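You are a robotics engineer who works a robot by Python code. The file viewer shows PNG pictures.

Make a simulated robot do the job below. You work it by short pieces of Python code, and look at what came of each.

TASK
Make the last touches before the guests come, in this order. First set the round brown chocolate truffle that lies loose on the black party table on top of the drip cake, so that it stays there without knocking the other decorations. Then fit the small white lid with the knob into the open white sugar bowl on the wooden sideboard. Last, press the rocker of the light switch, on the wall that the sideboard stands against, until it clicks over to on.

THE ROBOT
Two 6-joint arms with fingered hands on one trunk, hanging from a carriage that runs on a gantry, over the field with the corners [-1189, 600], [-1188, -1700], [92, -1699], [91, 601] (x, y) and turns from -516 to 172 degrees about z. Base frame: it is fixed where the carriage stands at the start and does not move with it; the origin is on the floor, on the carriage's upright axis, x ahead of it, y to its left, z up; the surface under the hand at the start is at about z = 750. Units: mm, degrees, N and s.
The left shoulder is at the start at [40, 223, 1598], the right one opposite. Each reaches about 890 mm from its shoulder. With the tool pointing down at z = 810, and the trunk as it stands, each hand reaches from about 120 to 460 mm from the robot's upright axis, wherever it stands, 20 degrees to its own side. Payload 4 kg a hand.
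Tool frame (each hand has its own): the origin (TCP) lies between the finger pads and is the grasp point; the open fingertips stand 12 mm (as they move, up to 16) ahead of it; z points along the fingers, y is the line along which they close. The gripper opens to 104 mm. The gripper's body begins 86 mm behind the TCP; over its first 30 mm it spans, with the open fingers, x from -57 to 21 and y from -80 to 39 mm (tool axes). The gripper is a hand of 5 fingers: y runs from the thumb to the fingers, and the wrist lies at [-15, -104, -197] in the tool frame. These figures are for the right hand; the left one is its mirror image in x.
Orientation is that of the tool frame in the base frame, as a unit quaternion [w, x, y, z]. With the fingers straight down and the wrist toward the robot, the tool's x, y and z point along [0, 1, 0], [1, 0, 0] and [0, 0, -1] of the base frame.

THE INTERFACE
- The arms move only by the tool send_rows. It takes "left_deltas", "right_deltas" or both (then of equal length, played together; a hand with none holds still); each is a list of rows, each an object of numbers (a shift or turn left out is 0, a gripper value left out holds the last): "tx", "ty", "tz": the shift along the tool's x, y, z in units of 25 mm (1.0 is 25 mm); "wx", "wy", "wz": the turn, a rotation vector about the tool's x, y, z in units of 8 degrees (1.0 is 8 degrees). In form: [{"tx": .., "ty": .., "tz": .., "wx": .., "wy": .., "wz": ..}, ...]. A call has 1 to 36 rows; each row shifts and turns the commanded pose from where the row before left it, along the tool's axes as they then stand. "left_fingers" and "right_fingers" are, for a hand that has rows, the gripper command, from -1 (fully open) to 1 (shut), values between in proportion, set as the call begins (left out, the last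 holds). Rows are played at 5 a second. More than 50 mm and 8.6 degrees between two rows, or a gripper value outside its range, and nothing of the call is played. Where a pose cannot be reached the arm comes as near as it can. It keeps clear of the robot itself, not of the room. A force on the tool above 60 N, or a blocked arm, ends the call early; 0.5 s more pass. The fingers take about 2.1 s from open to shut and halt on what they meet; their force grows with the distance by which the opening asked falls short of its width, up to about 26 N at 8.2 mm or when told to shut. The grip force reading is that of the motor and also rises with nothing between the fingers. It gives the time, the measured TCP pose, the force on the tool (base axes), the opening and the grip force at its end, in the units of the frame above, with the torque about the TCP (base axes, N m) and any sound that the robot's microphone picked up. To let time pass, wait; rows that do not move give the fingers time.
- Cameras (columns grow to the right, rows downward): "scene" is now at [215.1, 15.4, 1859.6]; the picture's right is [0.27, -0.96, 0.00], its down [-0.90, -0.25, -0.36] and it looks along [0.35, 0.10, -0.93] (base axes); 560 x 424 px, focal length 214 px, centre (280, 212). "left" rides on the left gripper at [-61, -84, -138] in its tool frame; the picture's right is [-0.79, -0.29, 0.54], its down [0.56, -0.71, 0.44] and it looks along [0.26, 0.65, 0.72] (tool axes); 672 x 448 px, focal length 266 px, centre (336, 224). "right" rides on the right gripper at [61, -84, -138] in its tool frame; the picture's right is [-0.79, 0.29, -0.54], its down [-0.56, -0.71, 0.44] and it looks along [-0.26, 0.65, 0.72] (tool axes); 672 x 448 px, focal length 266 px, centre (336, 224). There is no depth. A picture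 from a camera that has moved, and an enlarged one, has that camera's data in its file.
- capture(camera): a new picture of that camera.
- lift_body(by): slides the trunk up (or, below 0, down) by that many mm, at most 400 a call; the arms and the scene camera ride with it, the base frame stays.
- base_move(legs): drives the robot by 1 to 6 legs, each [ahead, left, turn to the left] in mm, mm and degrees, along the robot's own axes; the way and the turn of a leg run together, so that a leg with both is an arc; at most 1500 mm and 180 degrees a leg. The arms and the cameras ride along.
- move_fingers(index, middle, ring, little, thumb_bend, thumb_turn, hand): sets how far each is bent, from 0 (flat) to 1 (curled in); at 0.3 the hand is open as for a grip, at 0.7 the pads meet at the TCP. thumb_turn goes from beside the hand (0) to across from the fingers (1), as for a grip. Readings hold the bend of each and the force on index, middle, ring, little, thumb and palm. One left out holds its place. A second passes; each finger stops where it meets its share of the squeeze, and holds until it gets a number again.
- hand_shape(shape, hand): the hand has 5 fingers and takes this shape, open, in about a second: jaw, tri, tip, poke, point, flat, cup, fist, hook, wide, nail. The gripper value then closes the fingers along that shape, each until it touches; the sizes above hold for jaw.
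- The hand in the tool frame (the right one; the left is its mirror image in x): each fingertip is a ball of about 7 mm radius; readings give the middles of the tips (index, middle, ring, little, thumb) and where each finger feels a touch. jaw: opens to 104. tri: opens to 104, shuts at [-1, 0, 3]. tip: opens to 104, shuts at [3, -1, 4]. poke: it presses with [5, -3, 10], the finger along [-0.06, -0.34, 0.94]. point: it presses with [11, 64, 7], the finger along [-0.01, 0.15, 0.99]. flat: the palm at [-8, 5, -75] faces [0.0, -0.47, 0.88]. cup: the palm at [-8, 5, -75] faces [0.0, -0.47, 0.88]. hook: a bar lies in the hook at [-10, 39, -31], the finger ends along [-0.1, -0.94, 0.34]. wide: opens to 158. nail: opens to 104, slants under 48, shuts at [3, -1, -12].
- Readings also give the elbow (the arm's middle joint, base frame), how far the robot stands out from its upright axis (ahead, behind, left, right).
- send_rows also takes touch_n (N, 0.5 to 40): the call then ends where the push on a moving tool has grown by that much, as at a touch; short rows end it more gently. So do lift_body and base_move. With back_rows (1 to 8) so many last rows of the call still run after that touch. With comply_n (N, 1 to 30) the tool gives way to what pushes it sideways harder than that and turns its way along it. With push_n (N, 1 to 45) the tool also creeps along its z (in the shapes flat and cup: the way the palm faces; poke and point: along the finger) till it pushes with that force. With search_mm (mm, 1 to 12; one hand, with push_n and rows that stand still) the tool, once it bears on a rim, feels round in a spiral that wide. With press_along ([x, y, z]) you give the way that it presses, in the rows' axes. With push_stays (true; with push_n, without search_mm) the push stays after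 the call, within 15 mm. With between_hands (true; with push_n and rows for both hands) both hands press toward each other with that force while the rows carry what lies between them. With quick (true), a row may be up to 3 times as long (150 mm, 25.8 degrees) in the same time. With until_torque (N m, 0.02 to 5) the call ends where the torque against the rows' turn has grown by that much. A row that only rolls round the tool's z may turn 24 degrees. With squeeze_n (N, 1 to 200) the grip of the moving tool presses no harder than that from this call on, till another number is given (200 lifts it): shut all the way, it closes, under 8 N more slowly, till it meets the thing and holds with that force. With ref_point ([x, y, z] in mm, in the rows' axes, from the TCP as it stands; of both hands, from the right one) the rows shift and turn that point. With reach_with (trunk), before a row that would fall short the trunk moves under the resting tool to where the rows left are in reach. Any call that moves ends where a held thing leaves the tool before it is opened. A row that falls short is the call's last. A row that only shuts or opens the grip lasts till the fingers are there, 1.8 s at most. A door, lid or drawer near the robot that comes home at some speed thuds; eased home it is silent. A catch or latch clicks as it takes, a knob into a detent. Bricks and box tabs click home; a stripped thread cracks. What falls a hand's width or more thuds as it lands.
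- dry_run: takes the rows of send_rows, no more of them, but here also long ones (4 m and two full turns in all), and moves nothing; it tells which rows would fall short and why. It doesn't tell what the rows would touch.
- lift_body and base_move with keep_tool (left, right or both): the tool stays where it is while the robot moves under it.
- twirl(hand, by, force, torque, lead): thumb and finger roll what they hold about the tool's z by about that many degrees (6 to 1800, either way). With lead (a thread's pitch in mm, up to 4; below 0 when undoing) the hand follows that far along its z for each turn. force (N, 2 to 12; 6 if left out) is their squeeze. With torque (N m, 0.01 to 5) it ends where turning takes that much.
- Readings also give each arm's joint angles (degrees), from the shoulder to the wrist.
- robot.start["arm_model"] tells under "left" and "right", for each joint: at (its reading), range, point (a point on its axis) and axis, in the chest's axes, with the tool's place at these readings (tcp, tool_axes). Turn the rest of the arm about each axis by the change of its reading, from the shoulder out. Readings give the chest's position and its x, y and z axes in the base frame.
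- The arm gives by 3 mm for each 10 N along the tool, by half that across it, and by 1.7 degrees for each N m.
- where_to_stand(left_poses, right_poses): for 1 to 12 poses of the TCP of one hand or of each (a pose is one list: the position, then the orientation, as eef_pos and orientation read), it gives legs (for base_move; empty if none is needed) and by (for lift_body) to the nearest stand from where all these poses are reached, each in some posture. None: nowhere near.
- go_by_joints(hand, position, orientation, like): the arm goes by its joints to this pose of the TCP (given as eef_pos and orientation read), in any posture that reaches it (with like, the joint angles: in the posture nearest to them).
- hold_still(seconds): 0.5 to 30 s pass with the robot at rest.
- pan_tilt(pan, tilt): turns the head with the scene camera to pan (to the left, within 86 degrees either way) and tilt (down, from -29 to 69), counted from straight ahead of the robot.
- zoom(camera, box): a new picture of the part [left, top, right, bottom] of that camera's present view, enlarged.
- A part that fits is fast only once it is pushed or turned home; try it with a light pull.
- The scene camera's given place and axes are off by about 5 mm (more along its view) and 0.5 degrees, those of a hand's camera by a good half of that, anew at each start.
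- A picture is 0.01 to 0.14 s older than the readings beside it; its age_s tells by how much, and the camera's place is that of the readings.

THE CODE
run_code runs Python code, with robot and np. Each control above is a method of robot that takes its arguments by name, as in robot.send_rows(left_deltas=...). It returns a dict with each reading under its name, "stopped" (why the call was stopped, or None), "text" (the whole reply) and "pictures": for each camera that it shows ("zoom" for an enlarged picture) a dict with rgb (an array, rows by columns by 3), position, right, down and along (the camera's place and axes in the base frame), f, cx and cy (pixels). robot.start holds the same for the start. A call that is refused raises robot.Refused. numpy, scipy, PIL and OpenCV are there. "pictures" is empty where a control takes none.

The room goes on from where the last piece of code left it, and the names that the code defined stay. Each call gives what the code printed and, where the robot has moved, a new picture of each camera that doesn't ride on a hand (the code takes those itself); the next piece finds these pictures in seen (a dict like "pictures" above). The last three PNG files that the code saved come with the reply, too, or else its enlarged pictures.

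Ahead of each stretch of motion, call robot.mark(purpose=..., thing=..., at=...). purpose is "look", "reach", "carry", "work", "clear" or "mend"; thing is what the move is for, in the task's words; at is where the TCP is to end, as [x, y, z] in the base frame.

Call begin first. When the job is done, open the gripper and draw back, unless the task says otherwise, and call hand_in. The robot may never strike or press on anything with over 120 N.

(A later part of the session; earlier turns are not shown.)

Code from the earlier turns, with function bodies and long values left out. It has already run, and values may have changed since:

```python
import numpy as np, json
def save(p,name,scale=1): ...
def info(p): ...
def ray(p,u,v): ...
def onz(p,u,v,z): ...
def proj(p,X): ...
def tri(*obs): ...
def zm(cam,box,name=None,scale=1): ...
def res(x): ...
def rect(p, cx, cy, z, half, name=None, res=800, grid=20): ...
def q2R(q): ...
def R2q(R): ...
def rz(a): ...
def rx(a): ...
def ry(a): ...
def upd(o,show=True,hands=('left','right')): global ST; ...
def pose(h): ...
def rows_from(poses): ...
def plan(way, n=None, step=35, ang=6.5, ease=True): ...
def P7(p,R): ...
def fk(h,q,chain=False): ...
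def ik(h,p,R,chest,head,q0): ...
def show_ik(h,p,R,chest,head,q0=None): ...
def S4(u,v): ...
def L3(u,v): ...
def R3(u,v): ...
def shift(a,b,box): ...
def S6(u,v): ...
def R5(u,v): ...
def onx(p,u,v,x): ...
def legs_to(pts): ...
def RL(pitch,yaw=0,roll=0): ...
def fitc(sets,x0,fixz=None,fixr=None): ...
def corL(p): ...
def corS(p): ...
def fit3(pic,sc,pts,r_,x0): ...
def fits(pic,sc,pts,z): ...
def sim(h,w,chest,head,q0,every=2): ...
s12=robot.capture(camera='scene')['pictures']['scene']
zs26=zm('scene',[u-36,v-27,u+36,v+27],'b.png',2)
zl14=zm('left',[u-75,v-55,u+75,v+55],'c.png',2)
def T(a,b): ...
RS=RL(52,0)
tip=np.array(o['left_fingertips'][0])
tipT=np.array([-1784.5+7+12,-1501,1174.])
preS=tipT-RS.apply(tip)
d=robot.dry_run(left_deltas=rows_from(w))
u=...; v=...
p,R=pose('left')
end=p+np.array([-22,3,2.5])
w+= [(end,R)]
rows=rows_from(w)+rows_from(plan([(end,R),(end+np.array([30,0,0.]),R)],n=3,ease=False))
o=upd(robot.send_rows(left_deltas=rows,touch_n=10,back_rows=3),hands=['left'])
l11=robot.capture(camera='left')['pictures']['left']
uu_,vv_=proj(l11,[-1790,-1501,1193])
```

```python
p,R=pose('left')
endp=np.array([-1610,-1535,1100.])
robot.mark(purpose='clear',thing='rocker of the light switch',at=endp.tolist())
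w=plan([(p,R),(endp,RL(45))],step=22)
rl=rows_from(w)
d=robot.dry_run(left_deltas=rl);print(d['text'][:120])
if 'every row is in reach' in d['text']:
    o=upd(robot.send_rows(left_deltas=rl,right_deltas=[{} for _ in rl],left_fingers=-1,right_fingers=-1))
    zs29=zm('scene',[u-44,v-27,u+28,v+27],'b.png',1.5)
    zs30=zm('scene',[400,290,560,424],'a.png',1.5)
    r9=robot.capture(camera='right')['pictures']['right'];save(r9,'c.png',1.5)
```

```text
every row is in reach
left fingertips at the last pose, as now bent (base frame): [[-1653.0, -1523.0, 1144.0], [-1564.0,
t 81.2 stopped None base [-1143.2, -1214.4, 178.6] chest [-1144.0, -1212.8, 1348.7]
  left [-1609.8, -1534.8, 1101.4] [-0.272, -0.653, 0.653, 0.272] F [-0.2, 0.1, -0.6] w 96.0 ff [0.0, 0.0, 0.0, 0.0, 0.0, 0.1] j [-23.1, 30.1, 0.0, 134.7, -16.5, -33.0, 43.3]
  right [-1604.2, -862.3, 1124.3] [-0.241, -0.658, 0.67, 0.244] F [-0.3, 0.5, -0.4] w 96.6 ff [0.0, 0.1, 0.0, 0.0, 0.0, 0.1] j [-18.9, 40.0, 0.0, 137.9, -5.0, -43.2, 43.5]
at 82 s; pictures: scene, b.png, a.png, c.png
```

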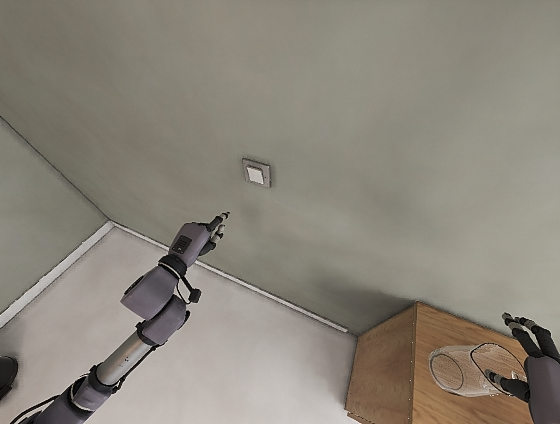

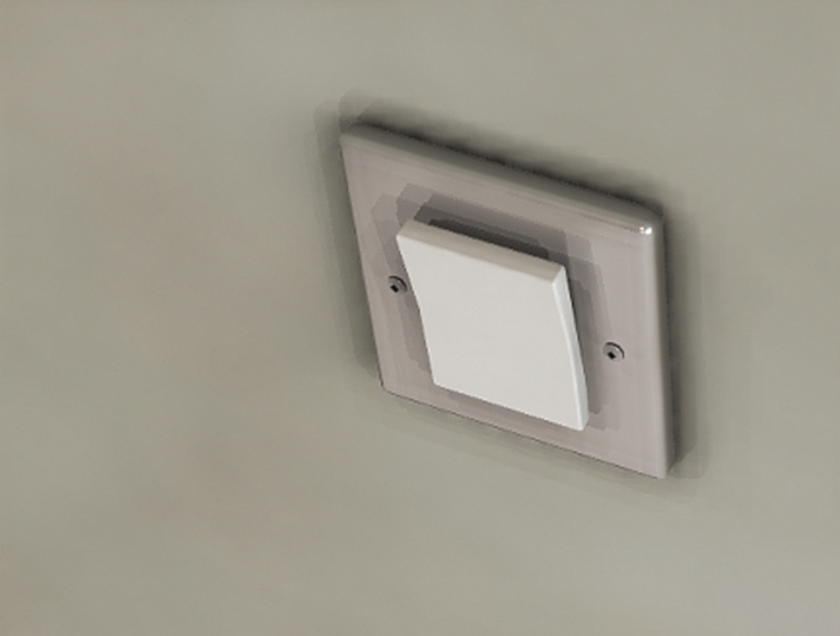

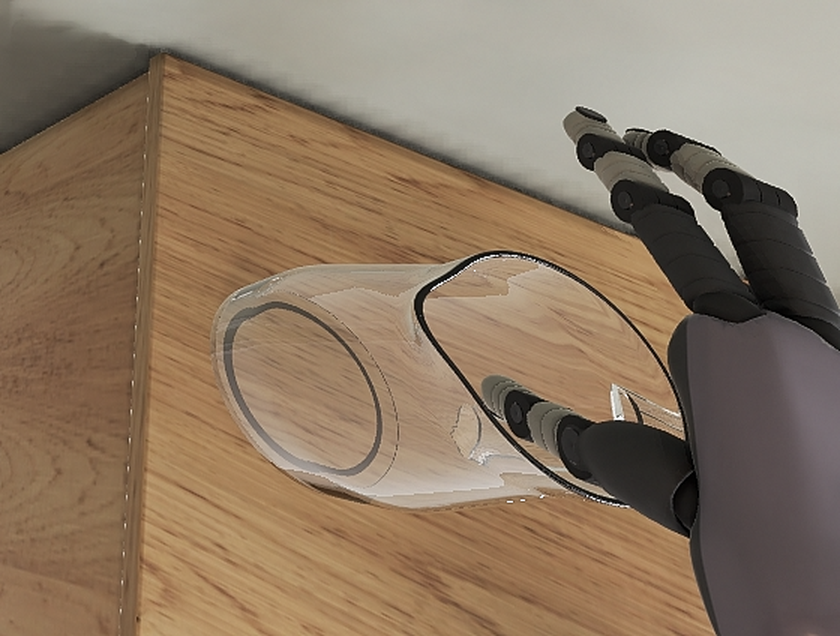

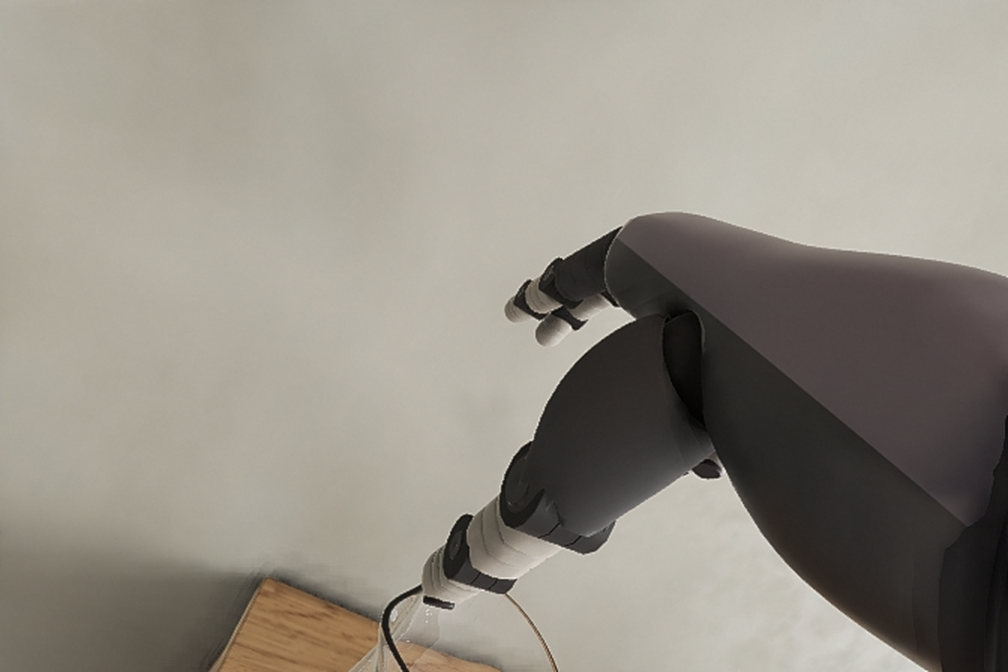

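Request:
hand_in()

```text
Handed in.
```

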